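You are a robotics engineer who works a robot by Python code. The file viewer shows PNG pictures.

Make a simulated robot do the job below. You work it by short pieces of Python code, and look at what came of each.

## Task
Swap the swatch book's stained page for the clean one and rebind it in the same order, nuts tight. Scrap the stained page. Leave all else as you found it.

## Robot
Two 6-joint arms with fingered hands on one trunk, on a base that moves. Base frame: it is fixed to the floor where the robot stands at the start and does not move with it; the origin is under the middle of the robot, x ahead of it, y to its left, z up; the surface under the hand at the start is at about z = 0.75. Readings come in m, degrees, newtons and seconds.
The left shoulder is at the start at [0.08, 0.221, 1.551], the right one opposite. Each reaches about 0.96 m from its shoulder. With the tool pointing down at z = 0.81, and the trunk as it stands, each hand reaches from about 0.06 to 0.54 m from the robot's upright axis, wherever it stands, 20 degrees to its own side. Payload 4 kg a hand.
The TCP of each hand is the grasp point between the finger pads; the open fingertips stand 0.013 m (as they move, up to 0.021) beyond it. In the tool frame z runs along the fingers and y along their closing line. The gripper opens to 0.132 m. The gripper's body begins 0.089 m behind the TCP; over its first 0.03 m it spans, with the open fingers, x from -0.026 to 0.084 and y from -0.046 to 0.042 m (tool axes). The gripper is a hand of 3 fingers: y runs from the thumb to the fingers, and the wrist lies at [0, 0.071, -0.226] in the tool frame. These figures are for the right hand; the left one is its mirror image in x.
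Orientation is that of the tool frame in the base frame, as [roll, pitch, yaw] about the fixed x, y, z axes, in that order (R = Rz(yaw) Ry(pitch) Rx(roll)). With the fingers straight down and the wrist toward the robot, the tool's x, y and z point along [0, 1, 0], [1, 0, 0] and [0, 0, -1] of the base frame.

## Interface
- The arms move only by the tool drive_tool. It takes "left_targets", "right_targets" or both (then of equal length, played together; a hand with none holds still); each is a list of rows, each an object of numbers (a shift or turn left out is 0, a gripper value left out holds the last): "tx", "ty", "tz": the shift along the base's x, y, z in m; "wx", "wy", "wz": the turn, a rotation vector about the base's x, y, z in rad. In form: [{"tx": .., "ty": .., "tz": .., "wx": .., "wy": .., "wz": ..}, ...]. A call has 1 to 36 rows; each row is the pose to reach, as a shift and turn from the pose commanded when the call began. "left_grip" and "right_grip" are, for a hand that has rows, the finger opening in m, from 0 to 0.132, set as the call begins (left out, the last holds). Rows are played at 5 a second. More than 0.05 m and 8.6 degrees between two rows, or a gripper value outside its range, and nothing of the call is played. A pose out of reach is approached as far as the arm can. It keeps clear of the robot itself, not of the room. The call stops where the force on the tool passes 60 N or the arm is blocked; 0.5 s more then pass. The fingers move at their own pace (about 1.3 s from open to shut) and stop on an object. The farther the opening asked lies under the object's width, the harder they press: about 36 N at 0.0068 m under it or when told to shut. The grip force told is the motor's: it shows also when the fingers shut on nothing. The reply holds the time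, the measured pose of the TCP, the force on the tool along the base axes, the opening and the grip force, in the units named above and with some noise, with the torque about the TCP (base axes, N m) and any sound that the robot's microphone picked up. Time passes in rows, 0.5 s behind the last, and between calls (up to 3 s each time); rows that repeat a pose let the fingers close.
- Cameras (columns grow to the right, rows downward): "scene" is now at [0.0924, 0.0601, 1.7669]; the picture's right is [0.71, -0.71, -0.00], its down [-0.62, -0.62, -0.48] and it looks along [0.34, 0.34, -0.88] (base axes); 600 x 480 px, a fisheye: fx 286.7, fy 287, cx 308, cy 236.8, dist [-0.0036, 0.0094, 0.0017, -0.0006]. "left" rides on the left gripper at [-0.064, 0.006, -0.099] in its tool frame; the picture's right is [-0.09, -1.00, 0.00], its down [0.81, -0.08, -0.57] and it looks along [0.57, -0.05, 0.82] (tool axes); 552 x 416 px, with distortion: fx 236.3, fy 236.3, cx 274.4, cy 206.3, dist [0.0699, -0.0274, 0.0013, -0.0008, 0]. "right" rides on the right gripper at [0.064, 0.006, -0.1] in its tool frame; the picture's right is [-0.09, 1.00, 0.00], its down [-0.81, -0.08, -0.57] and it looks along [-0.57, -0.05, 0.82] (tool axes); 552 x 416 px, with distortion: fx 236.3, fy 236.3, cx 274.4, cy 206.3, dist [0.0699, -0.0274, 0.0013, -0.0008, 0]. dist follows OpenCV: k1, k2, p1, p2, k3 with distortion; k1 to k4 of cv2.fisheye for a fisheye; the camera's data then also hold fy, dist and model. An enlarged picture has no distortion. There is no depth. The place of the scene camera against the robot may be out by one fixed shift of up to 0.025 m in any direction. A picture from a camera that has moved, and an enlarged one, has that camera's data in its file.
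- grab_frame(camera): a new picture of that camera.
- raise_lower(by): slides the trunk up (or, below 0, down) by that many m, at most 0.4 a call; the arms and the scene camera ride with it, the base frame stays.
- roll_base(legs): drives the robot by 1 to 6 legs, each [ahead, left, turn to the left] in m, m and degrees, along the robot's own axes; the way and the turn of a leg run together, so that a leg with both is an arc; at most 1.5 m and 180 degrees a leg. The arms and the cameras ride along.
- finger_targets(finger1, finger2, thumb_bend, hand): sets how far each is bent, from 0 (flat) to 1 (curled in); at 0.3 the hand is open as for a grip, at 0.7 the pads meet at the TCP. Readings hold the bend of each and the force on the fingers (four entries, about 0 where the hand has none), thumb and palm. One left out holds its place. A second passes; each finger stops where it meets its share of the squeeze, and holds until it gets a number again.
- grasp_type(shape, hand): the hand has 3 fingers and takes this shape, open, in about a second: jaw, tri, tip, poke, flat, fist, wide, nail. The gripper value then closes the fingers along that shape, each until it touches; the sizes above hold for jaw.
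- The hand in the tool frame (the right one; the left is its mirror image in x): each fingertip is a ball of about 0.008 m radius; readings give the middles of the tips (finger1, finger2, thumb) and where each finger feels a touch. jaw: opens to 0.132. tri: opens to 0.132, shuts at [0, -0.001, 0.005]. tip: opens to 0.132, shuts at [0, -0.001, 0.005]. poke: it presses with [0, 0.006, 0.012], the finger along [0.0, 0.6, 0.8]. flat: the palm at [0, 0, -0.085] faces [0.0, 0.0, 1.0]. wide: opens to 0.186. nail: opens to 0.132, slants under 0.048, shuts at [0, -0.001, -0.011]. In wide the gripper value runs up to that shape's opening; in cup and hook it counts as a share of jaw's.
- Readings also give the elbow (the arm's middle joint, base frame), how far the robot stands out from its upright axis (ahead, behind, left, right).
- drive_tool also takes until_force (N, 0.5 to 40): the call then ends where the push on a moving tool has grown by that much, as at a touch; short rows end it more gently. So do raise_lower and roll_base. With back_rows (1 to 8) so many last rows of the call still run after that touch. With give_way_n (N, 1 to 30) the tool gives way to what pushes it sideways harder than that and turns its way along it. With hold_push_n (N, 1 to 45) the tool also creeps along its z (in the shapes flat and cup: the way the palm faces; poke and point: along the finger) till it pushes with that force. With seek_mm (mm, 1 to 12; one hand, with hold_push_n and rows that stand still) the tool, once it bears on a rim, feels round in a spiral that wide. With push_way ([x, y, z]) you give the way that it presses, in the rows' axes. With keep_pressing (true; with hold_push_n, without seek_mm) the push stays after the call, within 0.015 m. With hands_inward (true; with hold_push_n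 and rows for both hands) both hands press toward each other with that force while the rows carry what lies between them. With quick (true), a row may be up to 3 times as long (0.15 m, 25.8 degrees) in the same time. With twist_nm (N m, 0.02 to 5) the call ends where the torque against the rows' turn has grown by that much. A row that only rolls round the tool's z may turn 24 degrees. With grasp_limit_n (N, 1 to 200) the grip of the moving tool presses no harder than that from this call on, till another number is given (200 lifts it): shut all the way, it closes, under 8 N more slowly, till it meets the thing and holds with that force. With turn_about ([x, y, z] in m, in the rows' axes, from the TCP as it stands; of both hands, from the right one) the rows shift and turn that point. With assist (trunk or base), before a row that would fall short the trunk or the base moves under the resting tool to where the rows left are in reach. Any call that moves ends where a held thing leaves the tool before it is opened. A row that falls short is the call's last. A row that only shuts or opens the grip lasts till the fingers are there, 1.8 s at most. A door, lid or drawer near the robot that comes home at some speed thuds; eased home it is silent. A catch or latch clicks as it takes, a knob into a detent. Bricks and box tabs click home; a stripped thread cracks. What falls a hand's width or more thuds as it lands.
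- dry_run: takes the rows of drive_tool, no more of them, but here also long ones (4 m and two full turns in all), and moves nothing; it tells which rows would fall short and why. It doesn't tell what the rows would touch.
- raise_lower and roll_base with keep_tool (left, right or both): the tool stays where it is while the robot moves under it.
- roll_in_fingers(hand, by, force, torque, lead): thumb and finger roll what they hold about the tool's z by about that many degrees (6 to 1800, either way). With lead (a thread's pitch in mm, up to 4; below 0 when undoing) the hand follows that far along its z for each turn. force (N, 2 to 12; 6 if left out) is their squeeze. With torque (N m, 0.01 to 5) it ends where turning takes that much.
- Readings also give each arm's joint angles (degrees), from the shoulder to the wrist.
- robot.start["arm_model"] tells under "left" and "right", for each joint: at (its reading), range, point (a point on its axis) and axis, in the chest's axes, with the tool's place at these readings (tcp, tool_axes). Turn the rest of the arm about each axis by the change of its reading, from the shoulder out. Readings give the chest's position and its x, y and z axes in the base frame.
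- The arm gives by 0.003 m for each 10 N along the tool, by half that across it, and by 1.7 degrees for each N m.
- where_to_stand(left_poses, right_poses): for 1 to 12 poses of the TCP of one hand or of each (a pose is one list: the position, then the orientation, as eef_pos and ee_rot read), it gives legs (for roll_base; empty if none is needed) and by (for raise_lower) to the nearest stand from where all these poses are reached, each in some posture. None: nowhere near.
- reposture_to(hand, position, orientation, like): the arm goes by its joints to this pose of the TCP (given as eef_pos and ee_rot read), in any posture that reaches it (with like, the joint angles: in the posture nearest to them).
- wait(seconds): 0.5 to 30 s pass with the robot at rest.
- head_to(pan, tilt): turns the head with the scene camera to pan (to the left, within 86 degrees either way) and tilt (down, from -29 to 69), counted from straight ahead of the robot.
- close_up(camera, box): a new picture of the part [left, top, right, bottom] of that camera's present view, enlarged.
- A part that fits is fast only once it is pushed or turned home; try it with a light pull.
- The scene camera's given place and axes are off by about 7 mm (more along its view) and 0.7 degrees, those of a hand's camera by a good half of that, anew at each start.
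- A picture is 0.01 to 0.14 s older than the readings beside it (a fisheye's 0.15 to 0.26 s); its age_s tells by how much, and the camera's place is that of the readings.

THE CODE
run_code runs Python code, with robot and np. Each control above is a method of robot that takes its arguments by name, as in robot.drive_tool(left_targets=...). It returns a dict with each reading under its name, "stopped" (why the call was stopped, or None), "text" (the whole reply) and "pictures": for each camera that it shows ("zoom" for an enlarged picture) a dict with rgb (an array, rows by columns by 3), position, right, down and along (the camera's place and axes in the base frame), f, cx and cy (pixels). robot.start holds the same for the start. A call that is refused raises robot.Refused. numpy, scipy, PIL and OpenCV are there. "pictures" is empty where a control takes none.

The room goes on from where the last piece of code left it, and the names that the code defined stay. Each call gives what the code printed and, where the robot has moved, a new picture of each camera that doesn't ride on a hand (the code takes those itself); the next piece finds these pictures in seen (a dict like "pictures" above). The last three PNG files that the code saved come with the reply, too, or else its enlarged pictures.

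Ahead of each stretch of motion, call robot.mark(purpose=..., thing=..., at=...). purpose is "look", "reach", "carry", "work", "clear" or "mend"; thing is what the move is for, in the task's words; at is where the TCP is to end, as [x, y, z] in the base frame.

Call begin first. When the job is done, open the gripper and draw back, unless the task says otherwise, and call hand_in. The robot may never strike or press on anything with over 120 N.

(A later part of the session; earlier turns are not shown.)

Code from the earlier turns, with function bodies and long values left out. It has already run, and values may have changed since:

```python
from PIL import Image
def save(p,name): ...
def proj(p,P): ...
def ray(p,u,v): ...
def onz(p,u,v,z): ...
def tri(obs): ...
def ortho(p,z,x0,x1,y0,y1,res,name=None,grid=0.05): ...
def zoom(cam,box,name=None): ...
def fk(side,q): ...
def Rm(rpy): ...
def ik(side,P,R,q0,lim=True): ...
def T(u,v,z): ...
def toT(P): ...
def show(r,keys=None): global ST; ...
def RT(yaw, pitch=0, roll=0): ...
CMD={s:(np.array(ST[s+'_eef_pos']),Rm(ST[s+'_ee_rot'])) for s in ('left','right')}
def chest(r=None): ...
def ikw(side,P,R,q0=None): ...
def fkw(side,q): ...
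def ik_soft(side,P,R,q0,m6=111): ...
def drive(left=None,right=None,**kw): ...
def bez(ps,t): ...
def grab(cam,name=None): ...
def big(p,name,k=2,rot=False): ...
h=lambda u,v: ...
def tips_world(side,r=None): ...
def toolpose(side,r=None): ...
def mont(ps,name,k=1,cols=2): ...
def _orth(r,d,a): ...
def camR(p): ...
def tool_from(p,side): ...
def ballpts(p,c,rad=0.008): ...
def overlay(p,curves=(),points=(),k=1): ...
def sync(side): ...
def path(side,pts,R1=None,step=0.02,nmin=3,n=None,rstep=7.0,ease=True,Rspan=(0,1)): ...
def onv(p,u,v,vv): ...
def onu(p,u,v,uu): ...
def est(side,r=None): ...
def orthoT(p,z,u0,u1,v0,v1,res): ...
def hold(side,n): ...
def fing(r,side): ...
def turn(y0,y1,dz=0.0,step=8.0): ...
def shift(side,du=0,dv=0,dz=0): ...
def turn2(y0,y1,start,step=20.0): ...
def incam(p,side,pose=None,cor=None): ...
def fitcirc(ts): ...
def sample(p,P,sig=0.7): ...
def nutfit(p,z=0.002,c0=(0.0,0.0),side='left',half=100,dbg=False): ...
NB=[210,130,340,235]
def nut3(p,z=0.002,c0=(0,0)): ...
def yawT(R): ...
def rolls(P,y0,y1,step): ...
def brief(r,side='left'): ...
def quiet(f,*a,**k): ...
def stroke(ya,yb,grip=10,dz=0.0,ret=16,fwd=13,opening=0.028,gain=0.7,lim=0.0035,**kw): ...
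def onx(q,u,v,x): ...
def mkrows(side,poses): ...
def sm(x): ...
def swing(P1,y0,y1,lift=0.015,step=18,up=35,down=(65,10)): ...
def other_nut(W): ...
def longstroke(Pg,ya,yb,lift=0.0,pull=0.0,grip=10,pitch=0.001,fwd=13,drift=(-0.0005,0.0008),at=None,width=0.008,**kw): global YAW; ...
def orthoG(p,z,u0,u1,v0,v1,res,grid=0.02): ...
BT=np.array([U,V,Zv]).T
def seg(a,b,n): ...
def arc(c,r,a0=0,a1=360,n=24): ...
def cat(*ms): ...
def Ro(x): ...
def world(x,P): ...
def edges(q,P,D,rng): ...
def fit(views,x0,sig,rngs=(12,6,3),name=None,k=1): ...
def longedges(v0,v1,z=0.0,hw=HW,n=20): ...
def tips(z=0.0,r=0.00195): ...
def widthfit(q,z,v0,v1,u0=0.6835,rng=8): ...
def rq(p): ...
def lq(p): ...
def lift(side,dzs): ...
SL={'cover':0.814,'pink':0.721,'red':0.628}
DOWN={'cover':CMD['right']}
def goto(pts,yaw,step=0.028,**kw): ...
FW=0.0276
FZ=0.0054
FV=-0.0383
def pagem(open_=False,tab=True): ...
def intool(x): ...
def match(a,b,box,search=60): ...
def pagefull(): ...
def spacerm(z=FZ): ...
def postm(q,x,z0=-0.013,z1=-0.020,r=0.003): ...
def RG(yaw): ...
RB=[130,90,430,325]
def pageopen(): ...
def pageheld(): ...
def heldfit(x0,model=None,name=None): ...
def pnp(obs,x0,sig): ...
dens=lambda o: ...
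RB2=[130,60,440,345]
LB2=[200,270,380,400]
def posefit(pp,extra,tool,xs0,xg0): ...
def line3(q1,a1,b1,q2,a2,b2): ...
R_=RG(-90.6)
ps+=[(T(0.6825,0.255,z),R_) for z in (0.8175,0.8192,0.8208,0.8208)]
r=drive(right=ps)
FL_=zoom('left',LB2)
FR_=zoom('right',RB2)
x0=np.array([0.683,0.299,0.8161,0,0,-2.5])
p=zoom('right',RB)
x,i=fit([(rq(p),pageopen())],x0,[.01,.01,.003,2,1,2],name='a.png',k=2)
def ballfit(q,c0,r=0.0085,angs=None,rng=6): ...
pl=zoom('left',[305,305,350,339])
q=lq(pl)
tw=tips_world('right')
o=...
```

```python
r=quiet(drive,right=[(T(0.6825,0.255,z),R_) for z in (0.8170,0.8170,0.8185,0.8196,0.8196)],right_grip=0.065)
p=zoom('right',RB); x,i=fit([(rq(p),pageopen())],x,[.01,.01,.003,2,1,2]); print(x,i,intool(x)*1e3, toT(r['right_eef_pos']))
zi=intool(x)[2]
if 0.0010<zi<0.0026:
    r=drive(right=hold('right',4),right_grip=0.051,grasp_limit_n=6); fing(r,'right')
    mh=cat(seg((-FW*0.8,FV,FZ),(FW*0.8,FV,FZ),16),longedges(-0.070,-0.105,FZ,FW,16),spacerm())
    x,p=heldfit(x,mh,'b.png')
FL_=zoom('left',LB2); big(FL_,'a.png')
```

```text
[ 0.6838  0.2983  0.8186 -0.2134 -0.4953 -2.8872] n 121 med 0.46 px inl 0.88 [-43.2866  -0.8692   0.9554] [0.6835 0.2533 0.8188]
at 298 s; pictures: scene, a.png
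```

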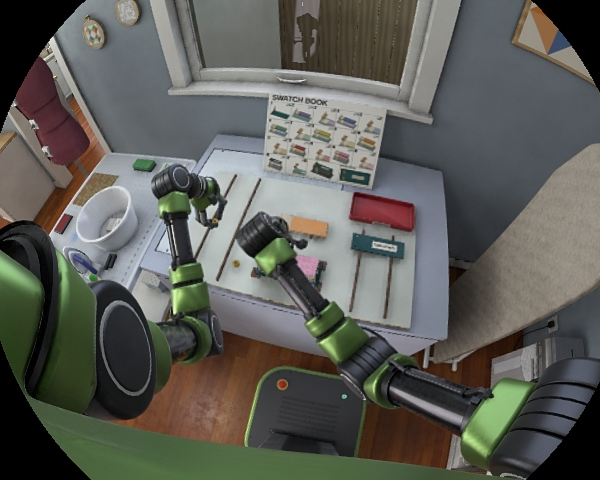

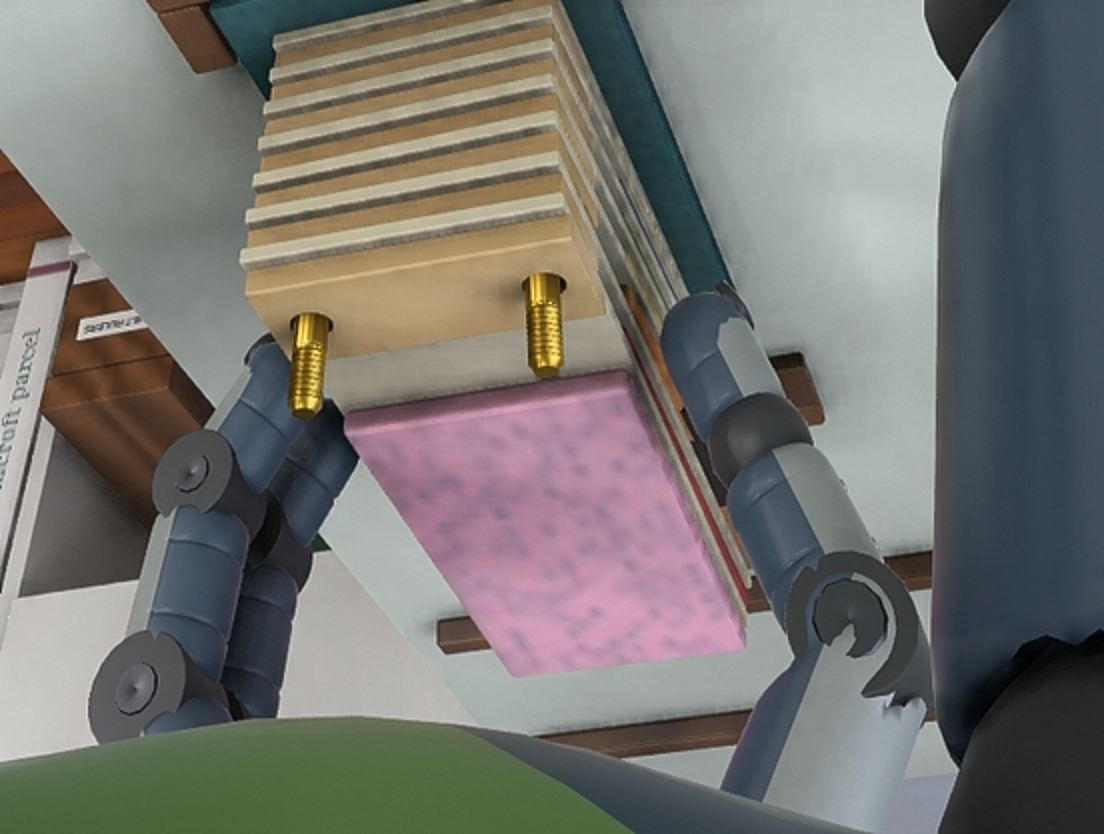

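```python
r=drive(right=lift('right',[0.0006]*5),right_grip=0.051,grasp_limit_n=6); fing(r,'right')
mh=cat(seg((-FW*0.8,FV,FZ),(FW*0.8,FV,FZ),16),longedges(-0.070,-0.105,FZ,FW,16),spacerm())
x0=x.copy(); x0[5]=-1.5
x,p=heldfit(x0,mh,'b.png')
FL_=zoom('left',LB2); big(FL_,'a.png')
```

```text
t 299.3 stopped: None
R T [0.684  0.2545 0.8196] rot [179.4, -0.2, -80.6] F [-0.9, -0.5, -0.7] M [0.01, 0.0, 0.01] w 0.0539 gf 6.0 q [-51.6, 21.1, 0.0, 85.4, -30.9, -81.5, -129.6]
  tips [[0.0125, 0.0352, 0.0051], [-0.012, 0.035, 0.0052], [-0.0005, -0.0358, 0.004]] ff [2.5, 2.8, 0.0, 0.0, 5.3, 0.1] touch [[0.012, 0.0292, 0.0036], [-0.0116, 0.0287, 0.0036], [0.0003, -0.0287, 0.0021]] meanF [0.12, -0.86, -0.1] {}
  fit [ 0.683   0.2984  0.8207  0.4179 -0.0226 -1.1514] n 105 med 0.45 px inl 0.85 in tool [-43.3618  -0.0712  -0.5127]
at 299 s; pictures: scene, b.png, a.png
```

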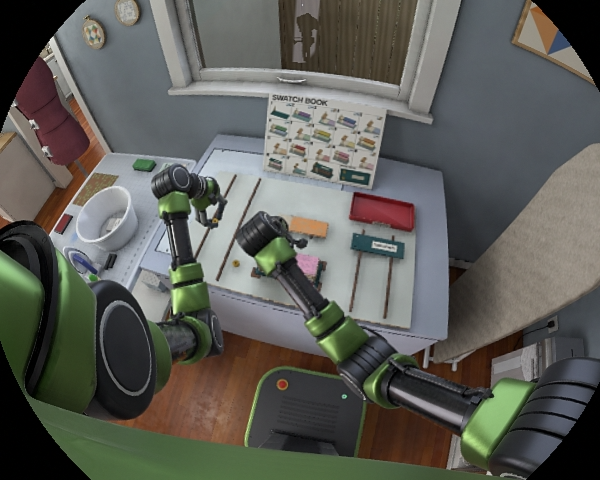

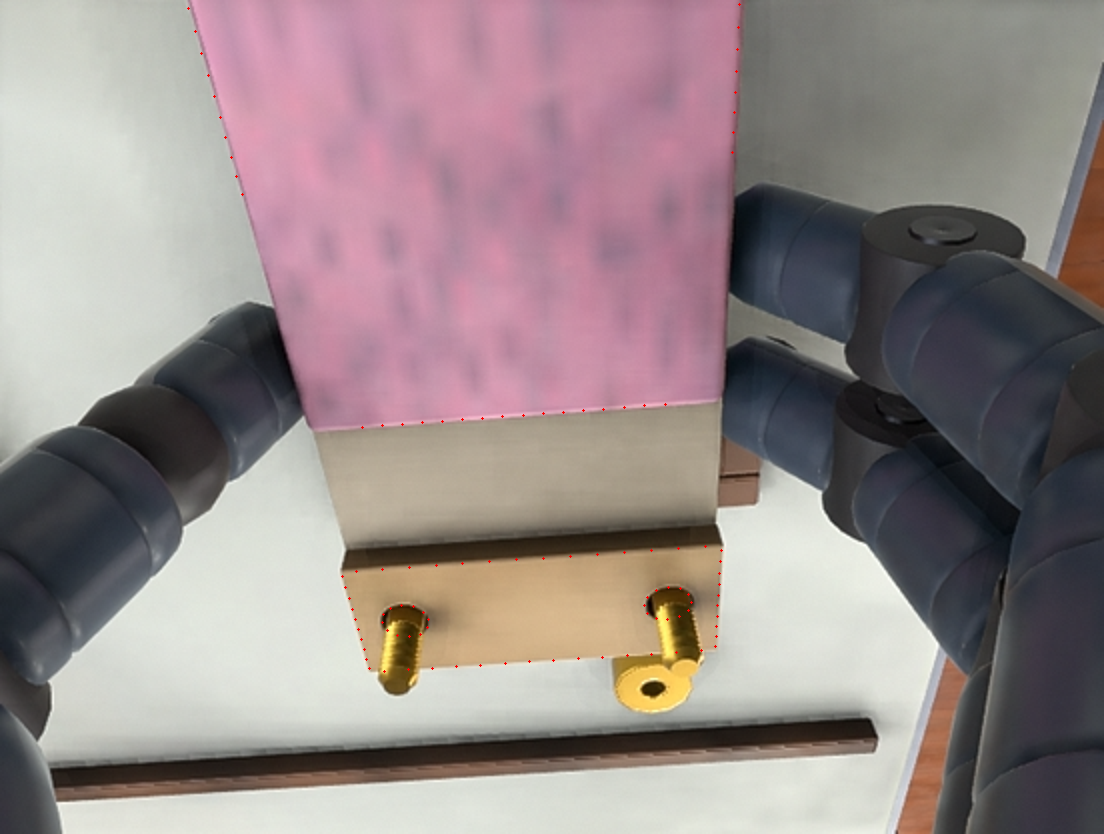

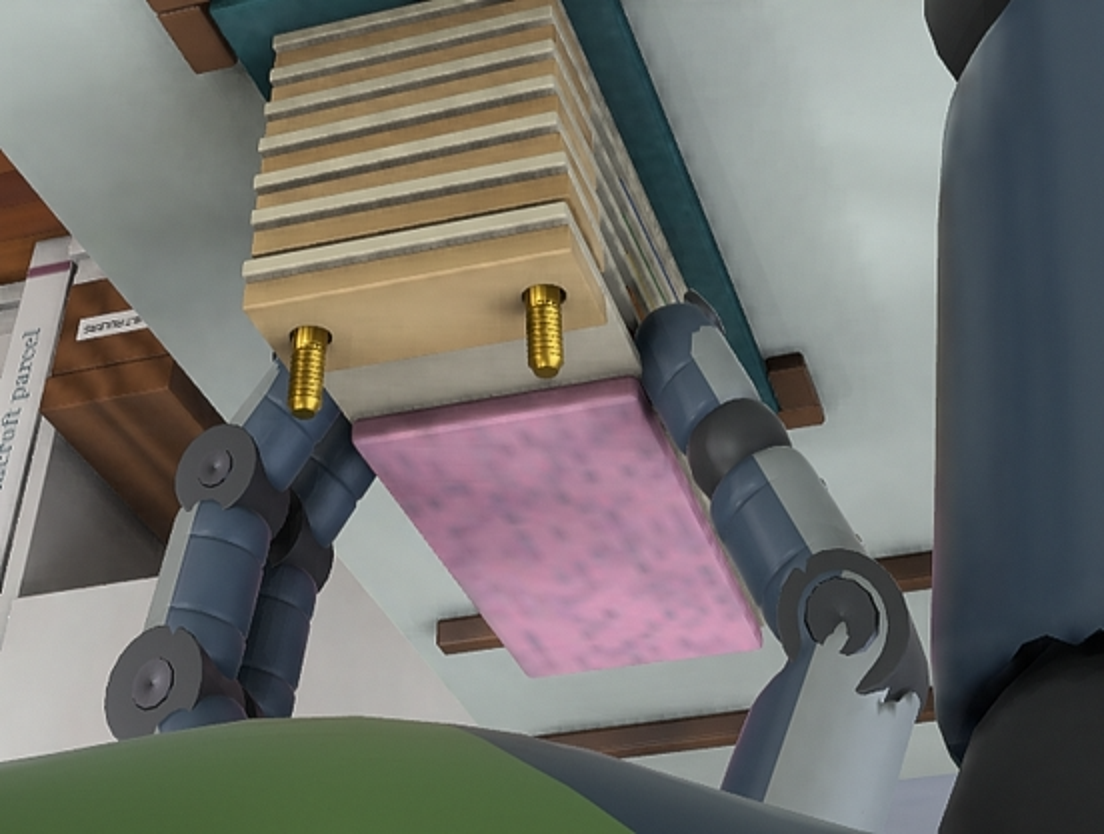

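```python
r=quiet(drive,right=lift('right',[0.0,0.0006,0.0013,0.0013]),right_grip=0.062); print(r['stopped'],toT(r['right_eef_pos']))
x0=x.copy(); x0[2]-=0.002
x,p=heldfit(x0,mh,'b.png')
FL_=zoom('left',LB2); big(FL_,'a.png'); fing(r,'right')
```

```text
None [0.6844 0.2544 0.8234]
  fit [ 0.6828  0.2989  0.8168 -0.0204 -0.0623 -1.1203] n 104 med 0.47 px inl 0.84 in tool [-43.8734   0.1354   4.7418]
  tips [[0.0117, 0.0391, 0.005], [-0.0124, 0.0392, 0.0051], [0.0, -0.0398, 0.0041]] ff [0.0, 0.0, 0.0, 0.0, 0.1, 0.0] touch None meanF None {}
at 301 s; pictures: scene, b.png, a.png
```

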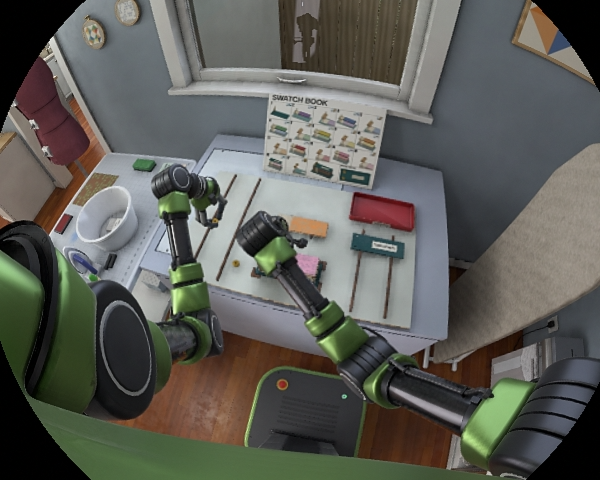

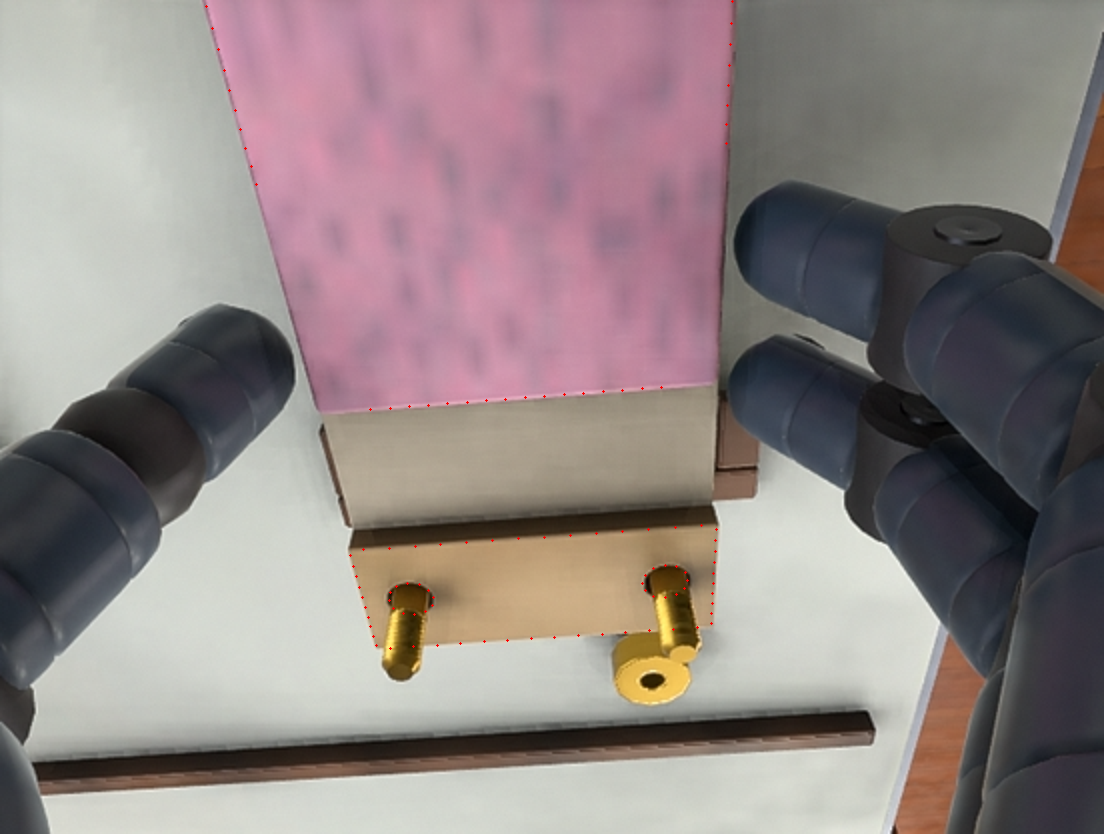

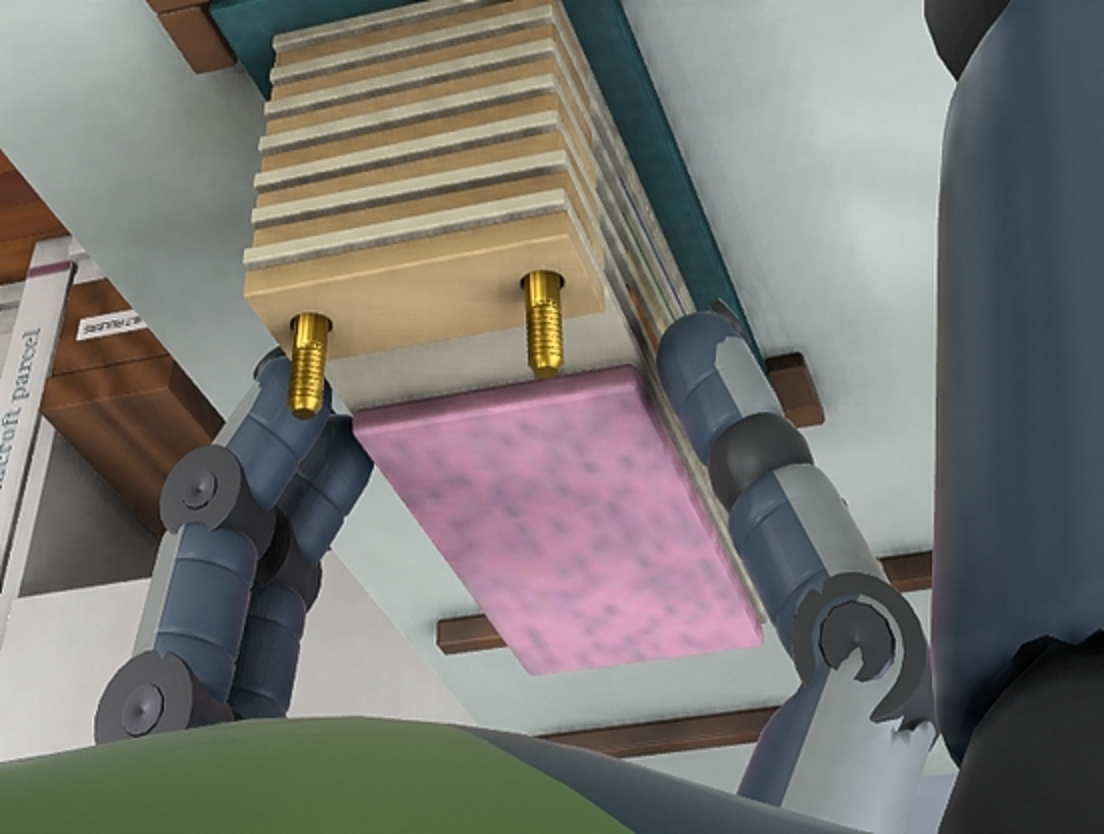

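```python
r=quiet(drive,right=lift('right',[-0.0012]*2)); print(r['stopped'],toT(r['right_eef_pos']))
x,p=heldfit(x,mh); zi=intool(x)[2]
if 0.0020<zi<0.0037:
    r=drive(right=hold('right',4),right_grip=0.051,grasp_limit_n=6); fing(r,'right')
    x,p=heldfit(x,mh,'b.png')
FL_=zoom('left',LB2); big(FL_,'a.png')
```

```text
None [0.6838 0.2548 0.8199]
  fit [ 0.6819  0.2982  0.8174 -0.3223  0.1913 -0.9769] n 104 med 0.40 px inl 0.83 in tool [-43.1467   1.0365   2.898 ]
t 302.9 stopped: None
R T [0.6836 0.2549 0.8198] rot [179.4, -0.2, -80.6] F [0.0, -0.6, -0.2] M [-0.03, -0.02, -0.01] w 0.0545 gf 6.3 q [-51.5, 21.3, 0.0, 85.4, -30.8, -81.6, -129.7]
  tips [[0.0118, 0.0356, 0.0058], [-0.0123, 0.0353, 0.0048], [0.0, -0.0357, 0.0045]] ff [2.7, 2.8, 0.1, 0.0, 5.3, 0.0] touch [[0.0125, 0.0292, 0.0061], [-0.0115, 0.0293, 0.0045], [-0.0003, -0.0286, 0.0041]] meanF [-0.32, 0.03, -0.03] {}
  fit [ 0.6824  0.2984  0.8176  0.0289  0.0458 -0.7193] n 104 med 0.49 px inl 0.89 in tool [-43.418    0.5421   2.7109]
at 303 s; pictures: scene, b.png, a.png
```

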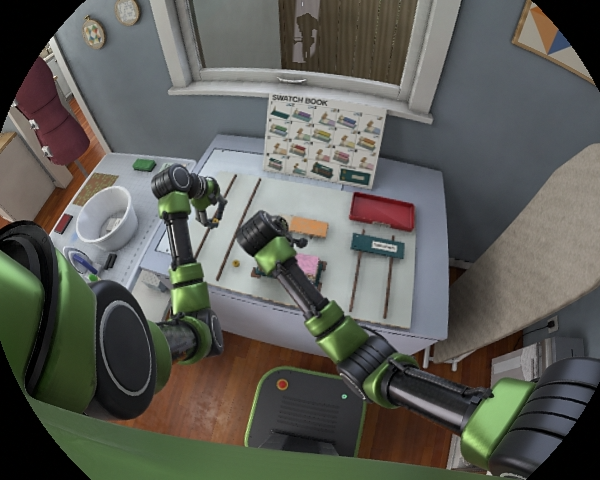

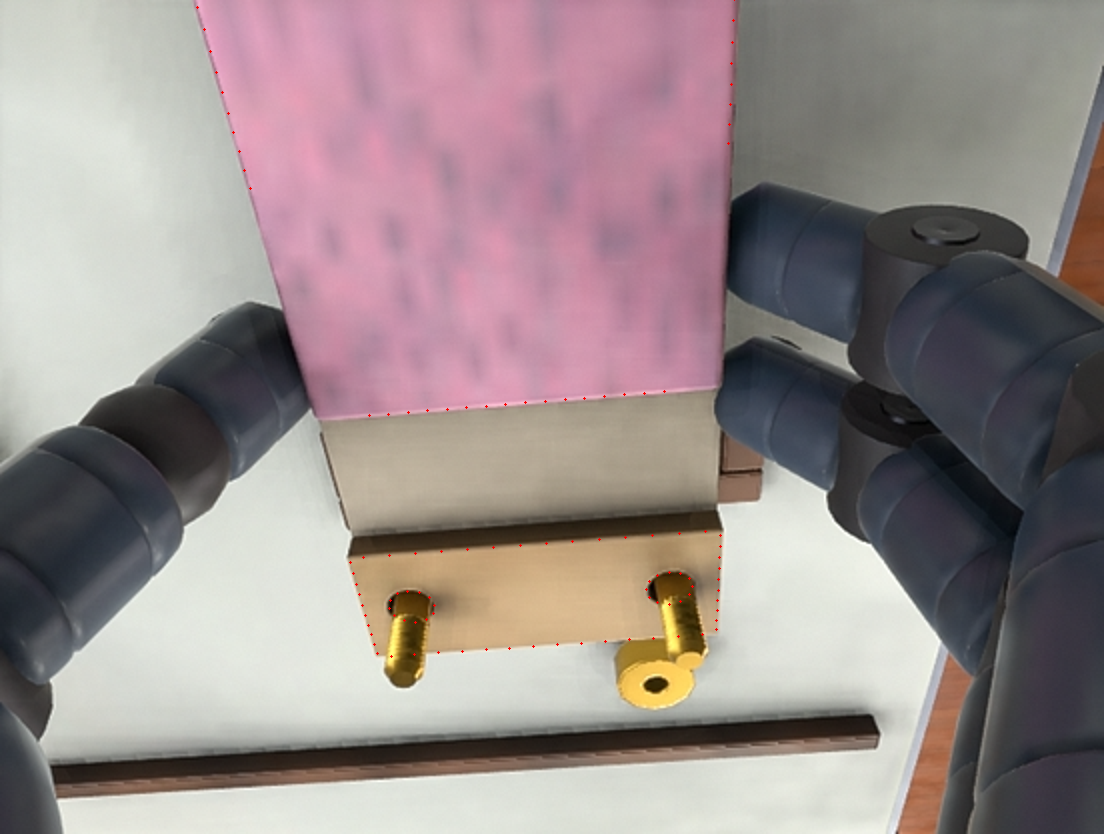

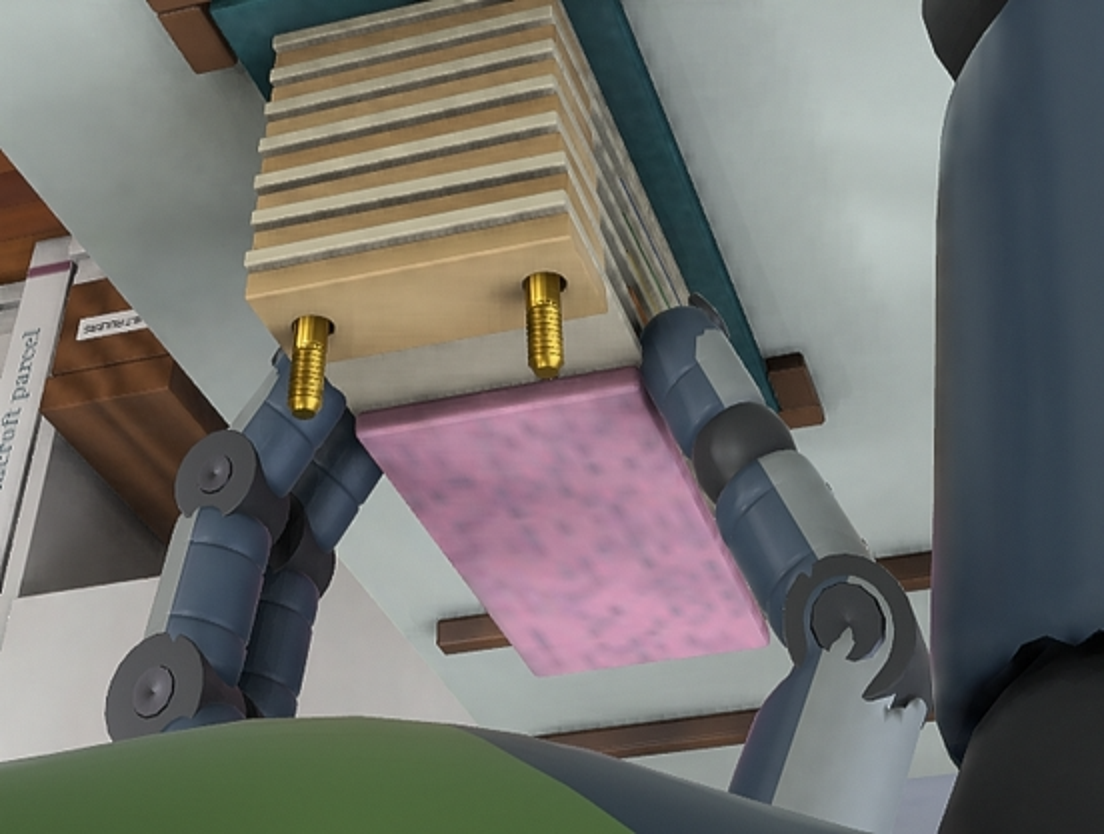

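```python
robot.mark(purpose='carry',thing='pink page with its spacer',at=[float(v) for v in T(0.721,-0.0,0.776)])
def tz(r): 
    t=r.get('right_touch') or [None]*3
    return [None if a is None else round((a[2]-b[2])*1e3,1) for a,b in zip(t,r['right_fingertips'])]
def liftstep(dz,du=0,dv=0,n=3,model=None):
    global x,r,p
    P,R=CMD['right']; r=quiet(drive,right=[(P+T(du,dv,dz)*(i+1)/n,R) for i in range(n)])
    x0=x.copy(); x0[:3]+=[du,dv,dz]; x,p=heldfit(x0,model or mh)
    print('   ',r['stopped'],toT(r['right_eef_pos']),'F',r['right_wrist_force'],'touch dz',tz(r),'w',r['right_grip_width'])
    t=tz(r); return (not r['stopped']) and abs(x[3])<2.0 and all(a is not None and abs(a)<1.5 for a in t)
ok=liftstep(0.007,du=-0.0004)
if ok: ok=liftstep(0.009)
if ok: ok=liftstep(0.013)
print(ok); big(p,'b.png'); FL_=zoom('left',LB2); big(FL_,'a.png')
```

```text
fit [ 0.6823  0.2982  0.826   1.3549  0.1193 -0.9064] n 104 med 0.40 px inl 0.85 in tool [-43.1581   0.2213   1.251 ]
    None [0.682  0.2543 0.8273] F [0.7, 0.2, 0.0] touch dz [0.3, -0.4, -0.6] w 0.0545
  fit [ 0.6824  0.2979  0.8309 -3.2702  0.0838 -1.0063] n 105 med 0.51 px inl 0.81 in tool [-42.9479   0.116    5.3742]
    None [0.6824 0.2551 0.8357] F [0.4, -1.0, -1.2] touch dz [0.3, 0.6, -0.7] w 0.0545
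False
at 305 s; pictures: scene, b.png, a.png
```

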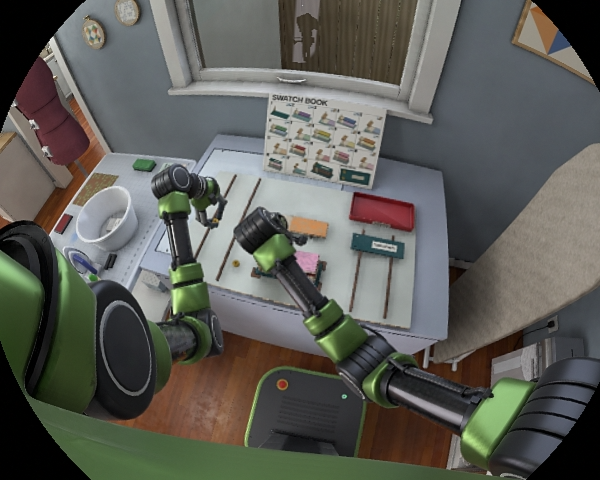

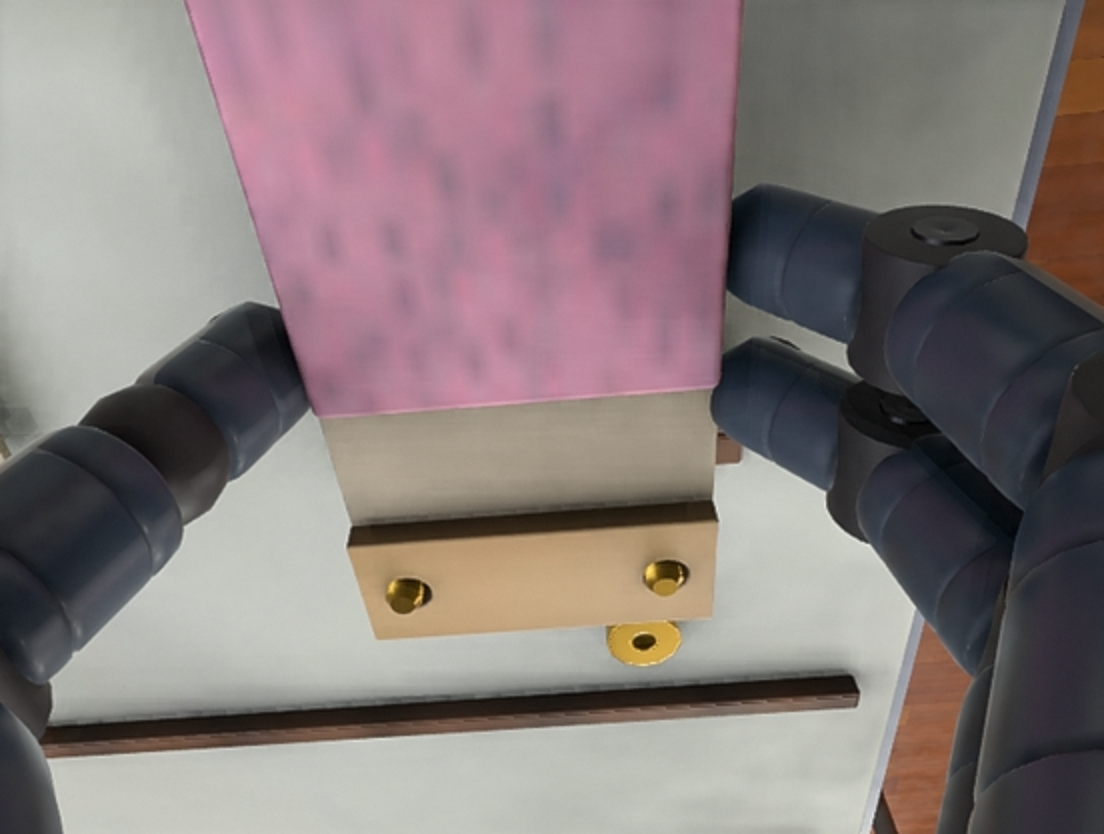

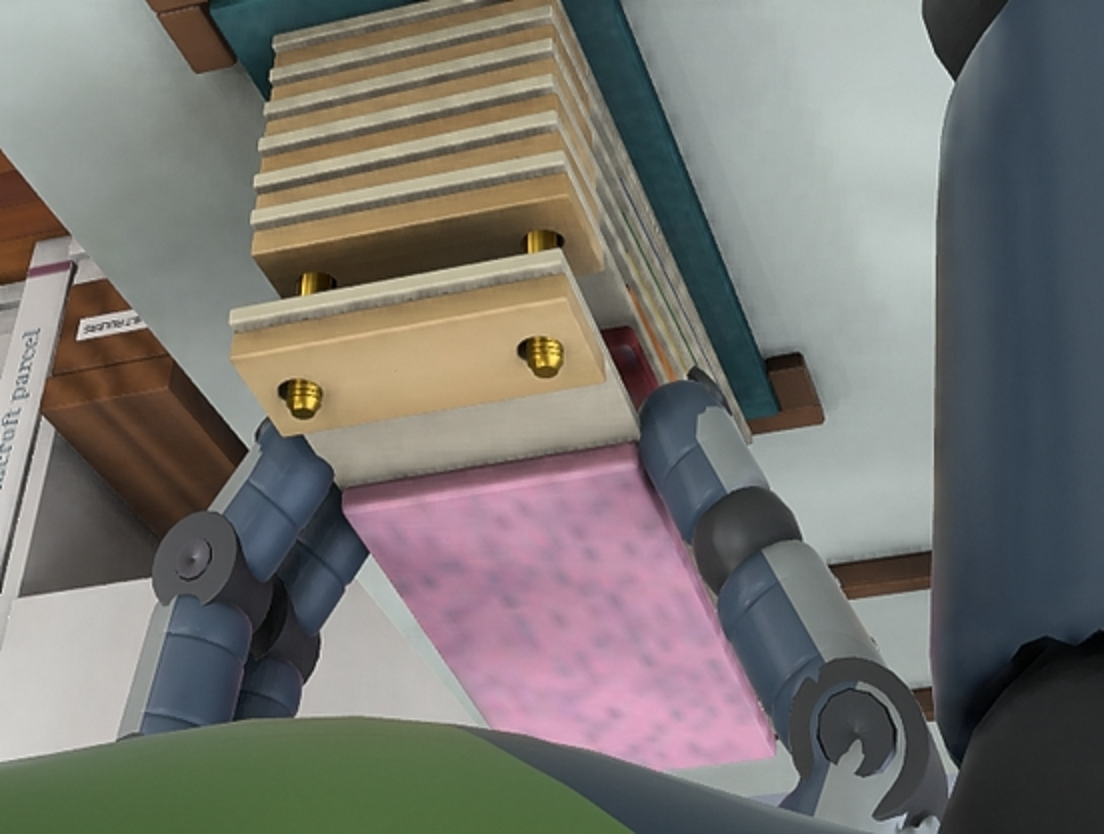

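```python
r=robot.wait(seconds=1.5); print(r['text'][:1500])
x,p=heldfit(x,mh); print(tz(r))
print(BT.T@np.array(r['right_wrist_force']))
zoom('left',[225,290,310,354],'a.png'); zoom('right',[225,205,335,288],'b.png')
```

```text
t: 306.5
left_eef_pos: [0.6535, 0.5868, 0.8625]
left_ee_rot: [180.0, 0.1, -104.9]
left_wrist_force: [-0.9, -0.2, -0.5]
left_mean force: [-0.07, 0.0, -0.31]
left_ft_torque: [-0.01, 0.0, -0.02]
left_grip_width: 0.0051
left_finger_force: 0.9
left_shape: tip
left_bend: [0.68, 0.68, 0.68]
left_finger forces: [1.8, 1.2, 0.0, 0.0, 1.0, 0.0]
left_fingertips: [[-0.0119, 0.0109, 0.0047], [0.0121, 0.0116, 0.0046], [0.0, -0.0133, 0.0047]]
left_touch: [[-0.008, 0.0088, 0.0061], [0.0082, 0.0104, 0.0048], [-0.0015, -0.0073, 0.0038]]
left_joint angles: [26.7, 11.3, 0.0, 106.5, 30.4, -90.3, 135.5]
left_elbow: [0.328, 0.4082, 0.965]
right_eef_pos: [0.6277, 0.3698, 0.8357]
right_ee_rot: [179.4, -0.3, -80.6]
right_wrist_force: [0.8, -1.5, -1.1]
right_mean force: [0.78, -1.2, -0.8]
right_ft_torque: [-0.01, -0.05, 0.02]
right_grip_width: 0.0545
right_finger_force: 5.9
right_shape: jaw
right_bend: [0.54, 0.53, 0.54]
right_finger forces: [2.7, 2.6, 0.0, 0.1, 5.9, 0.0]
right_fingertips: [[0.0123, 0.0348, 0.0045], [-0.0114, 0.0358, 0.005], [0.0, -0.0357, 0.0045]]
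right_touch: [[0.0125, 0.0285, 0.0049], [-0.0113, 0.029, 0.0051], [0.0007, -0.0296, 0.0041]]
right_joint angles: [-51.7, 21.6, 0.0, 87.2, -30.8, -83.6, -130.7]
right_elbow: [0.4021, 0.0578, 0.99]
trunk travel left (down, up): [-0.575, 0.265]
robot x, y, heading: [0.2031, 0.1096, 10.4]
stands out: [0.588, 0.29, 0.476, 0.32]
chest position: [0.2057, 0.112, 1.3219]
chest axes: [[0.9832, 0.1828, -0.0023], [-0.1828, 0.9832, -0.0013], [0.002, 0.001
  fit [ 0.6823  0.2982  0.8305 -3.5397  0.2416 -0.9334] n 105 med 0.47 px inl 0.73 in tool [-43.2415   0.2197   5.7527]
[0.4, 0.1, -0.4]
[ 0.5274 -1.6161 -1.1   ]
at 307 s; pictures: scene, a.png, b.png
```

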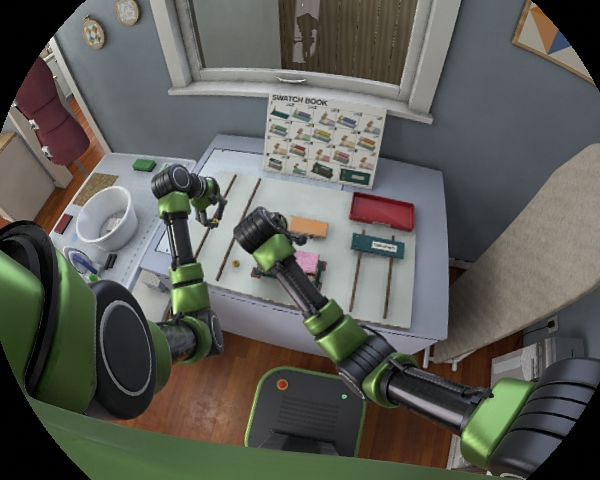

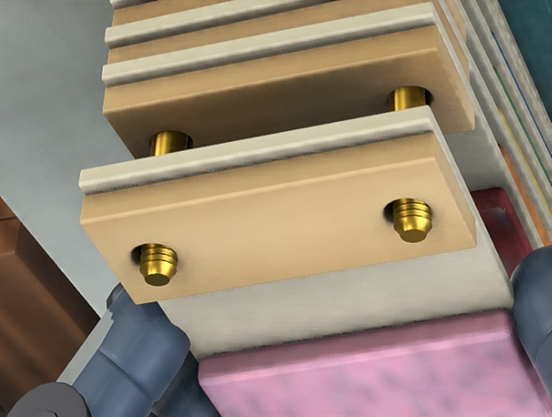

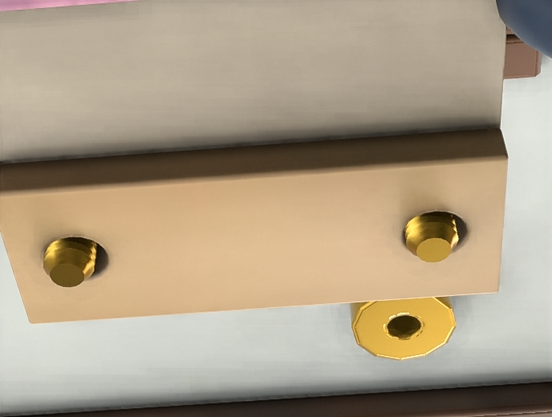

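```python
p_=zoom('left',[170,100,380,258],'a.png'); X,f=nut3(zoom('left',NB)); print(X*1e3,f['ph'],f['mad'])
zoom('right',[225,300,325,375],'b.png')
print(r['text'][1500:])
```

```text
[12.2943  5.2108  7.7533] 13.021365256617347 0.9343717560360729
7, 1.0]]
head pan, tilt: [12.0, 58.0]
at 307 s; pictures: a.png, b.png
```

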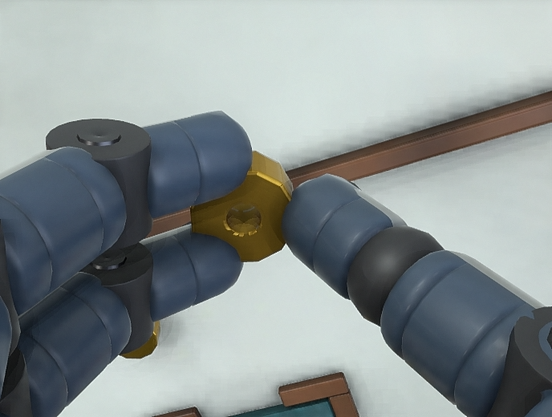

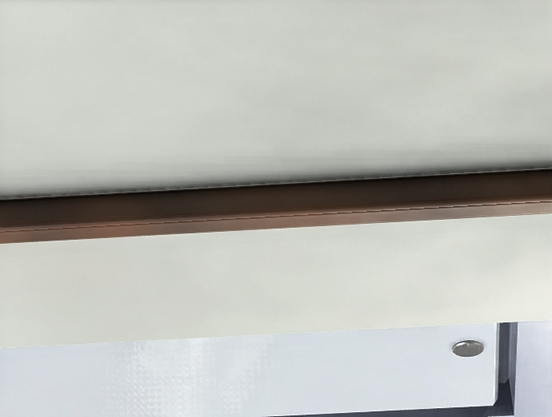

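```python
pr=grab('right'); print(proj(pr,T(0.745,0.465,0.853)))
ps_=grab('scene'); c=proj(ps_,T(0.745,0.465,0.853))[0]; print(c)
a=zoom('left',[225,140,317,210]); big(a,'a.png')
c2=proj(pr,T(0.745,0.465,0.853))[0]
b=zoom('right',[c2[0]-46,min(c2[1]-35,346),c2[0]+46,min(c2[1]+35,416)]); big(b,'b.png')
s_=zoom('scene',[c[0]-20,c[1]-16,c[0]+20,c[1]+16],'c.png')
```

```text
[[230.3964 404.5078]]
[217.6441 222.6393]
at 307 s; pictures: a.png, b.png, c.png
```

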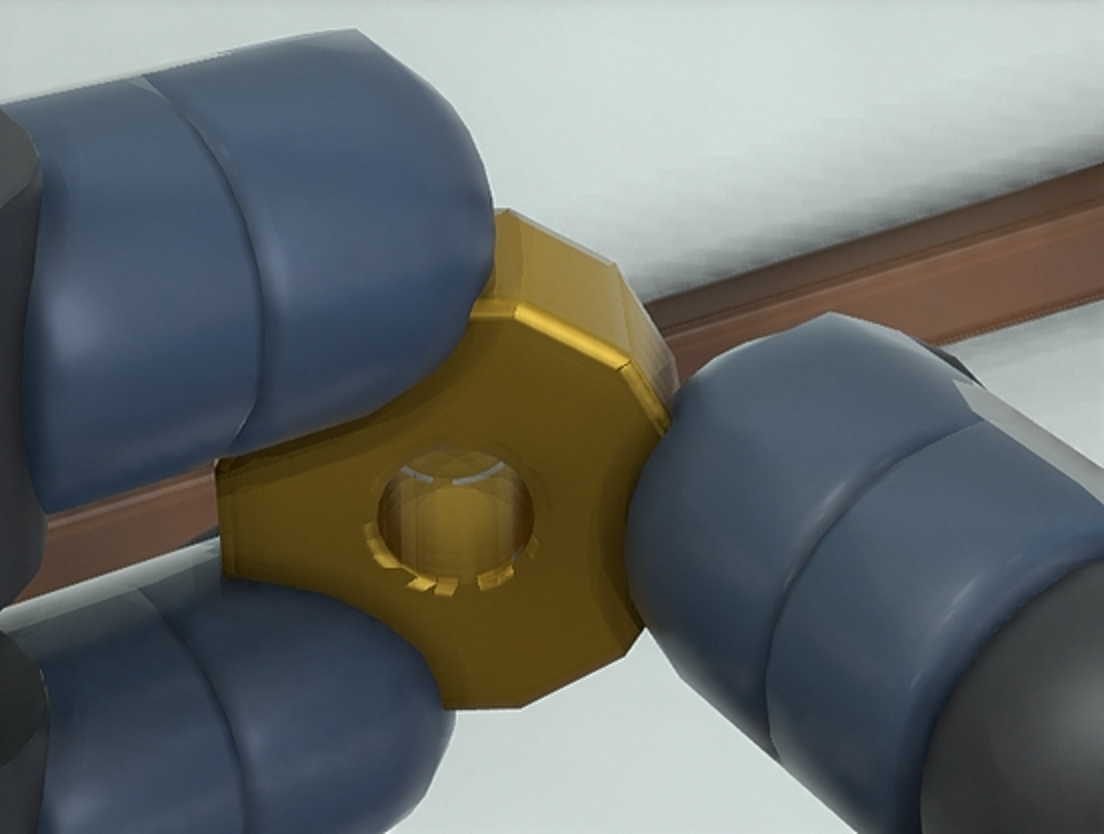

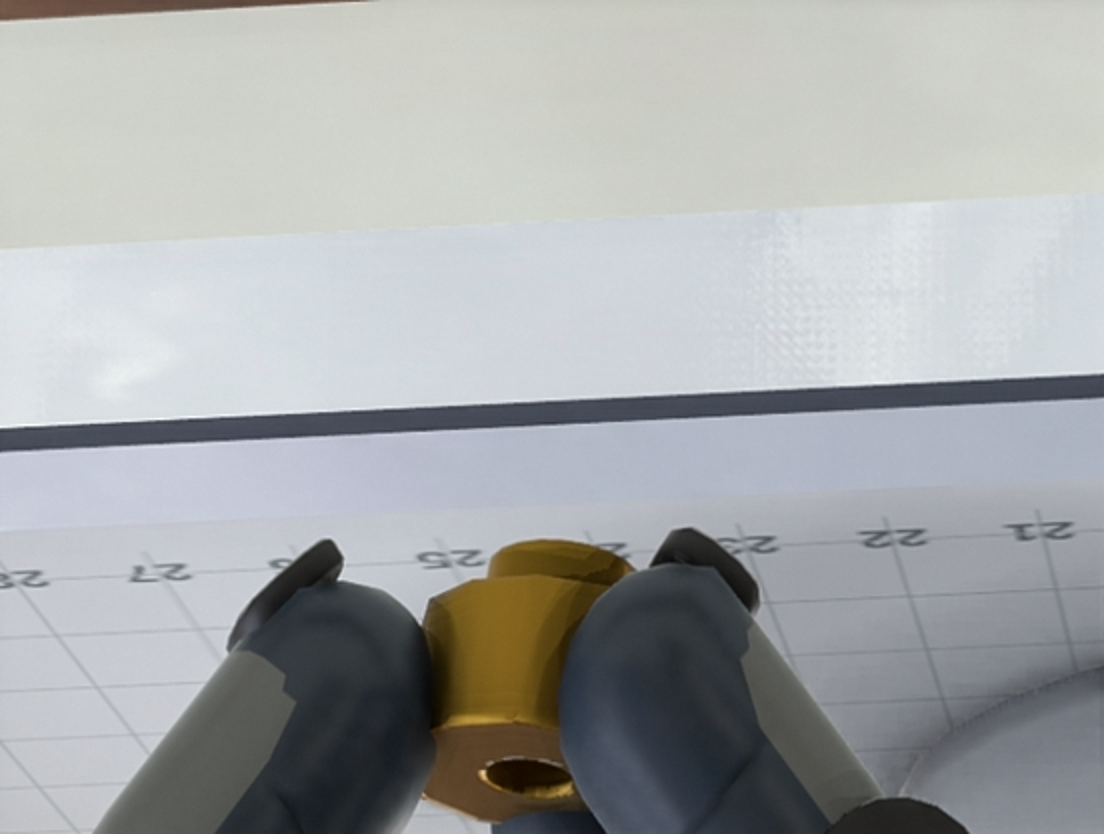

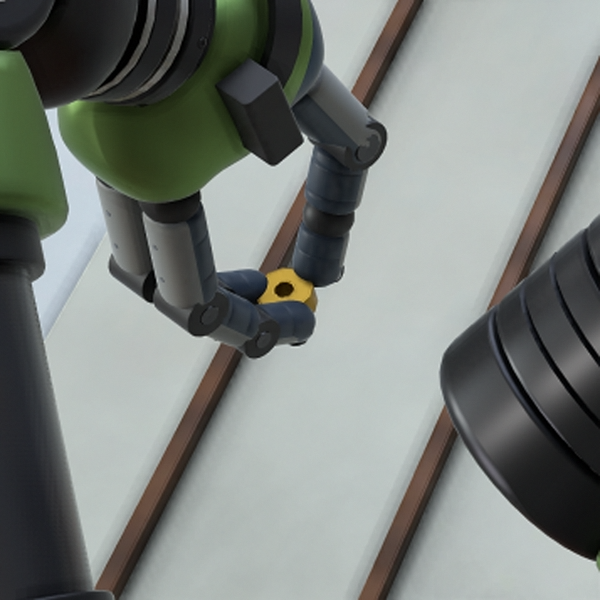

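```python
P,R=CMD['right']; r=quiet(drive,right=[(P+T(0.0005,-0.0010,0),R)]*4)
print(toT(r['right_eef_pos']),'meanF',BT.T@np.array(r['right_mean force']),tz(r)); x,p=heldfit(x,mh)
```

```text
[0.6822 0.2547 0.837 ] meanF [ 0.8006 -0.0092 -0.2   ] [0.9, -0.4, -0.2]
  fit [ 0.6833  0.2971  0.8343  0.4607 -0.0045 -1.2545] n 104 med 0.44 px inl 0.88 in tool [-43.0762  -0.2808   1.9779]
at 308 s; pictures: scene, 468_zoom.png
```

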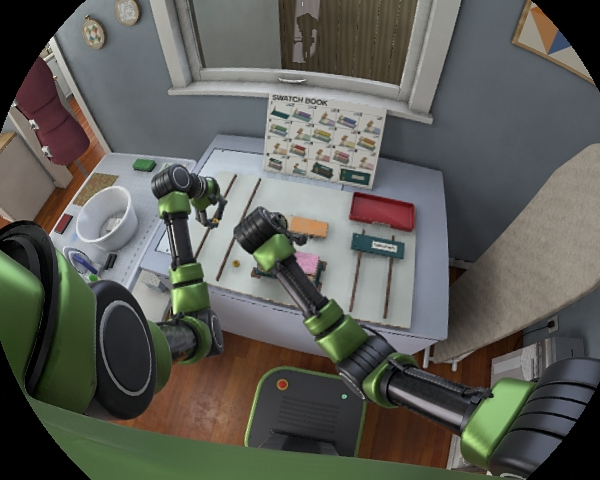

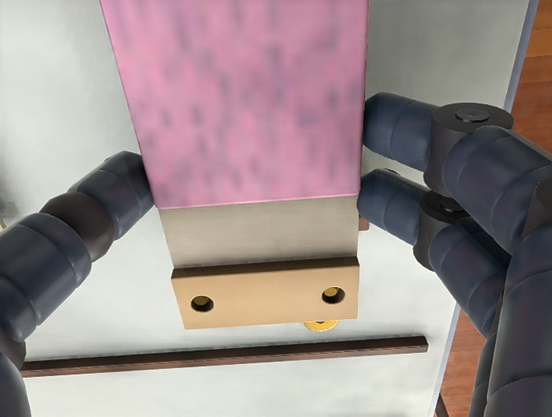

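```python
ok=liftstep(0.014,du=0.0003,n=4); print(ok); big(p,'b.png'); FL_=zoom('left',LB2); big(FL_,'a.png')
print(DOWN, SL)
```

```text
fit [ 0.6832  0.297   0.849   1.2576 -0.0139 -0.8376] n 104 med 0.44 px inl 0.85 in tool [-42.9859   0.1339   1.2648]
    None [0.6819 0.2549 0.8498] F [0.0, 0.9, -0.3] touch dz [-0.5, 0.2, -0.9] w 0.0545
True
{'cover': (array([0.803 , 0.1335, 0.7757]), array([[ 0.1616, -0.9869, -0.    ],
       [-0.9869, -0.1616, -0.    ],
       [-0.    ,  0.    , -1.    ]]))} {'cover': 0.814, 'pink': 0.721, 'red': 0.628}
at 309 s; pictures: scene, b.png, a.png
```

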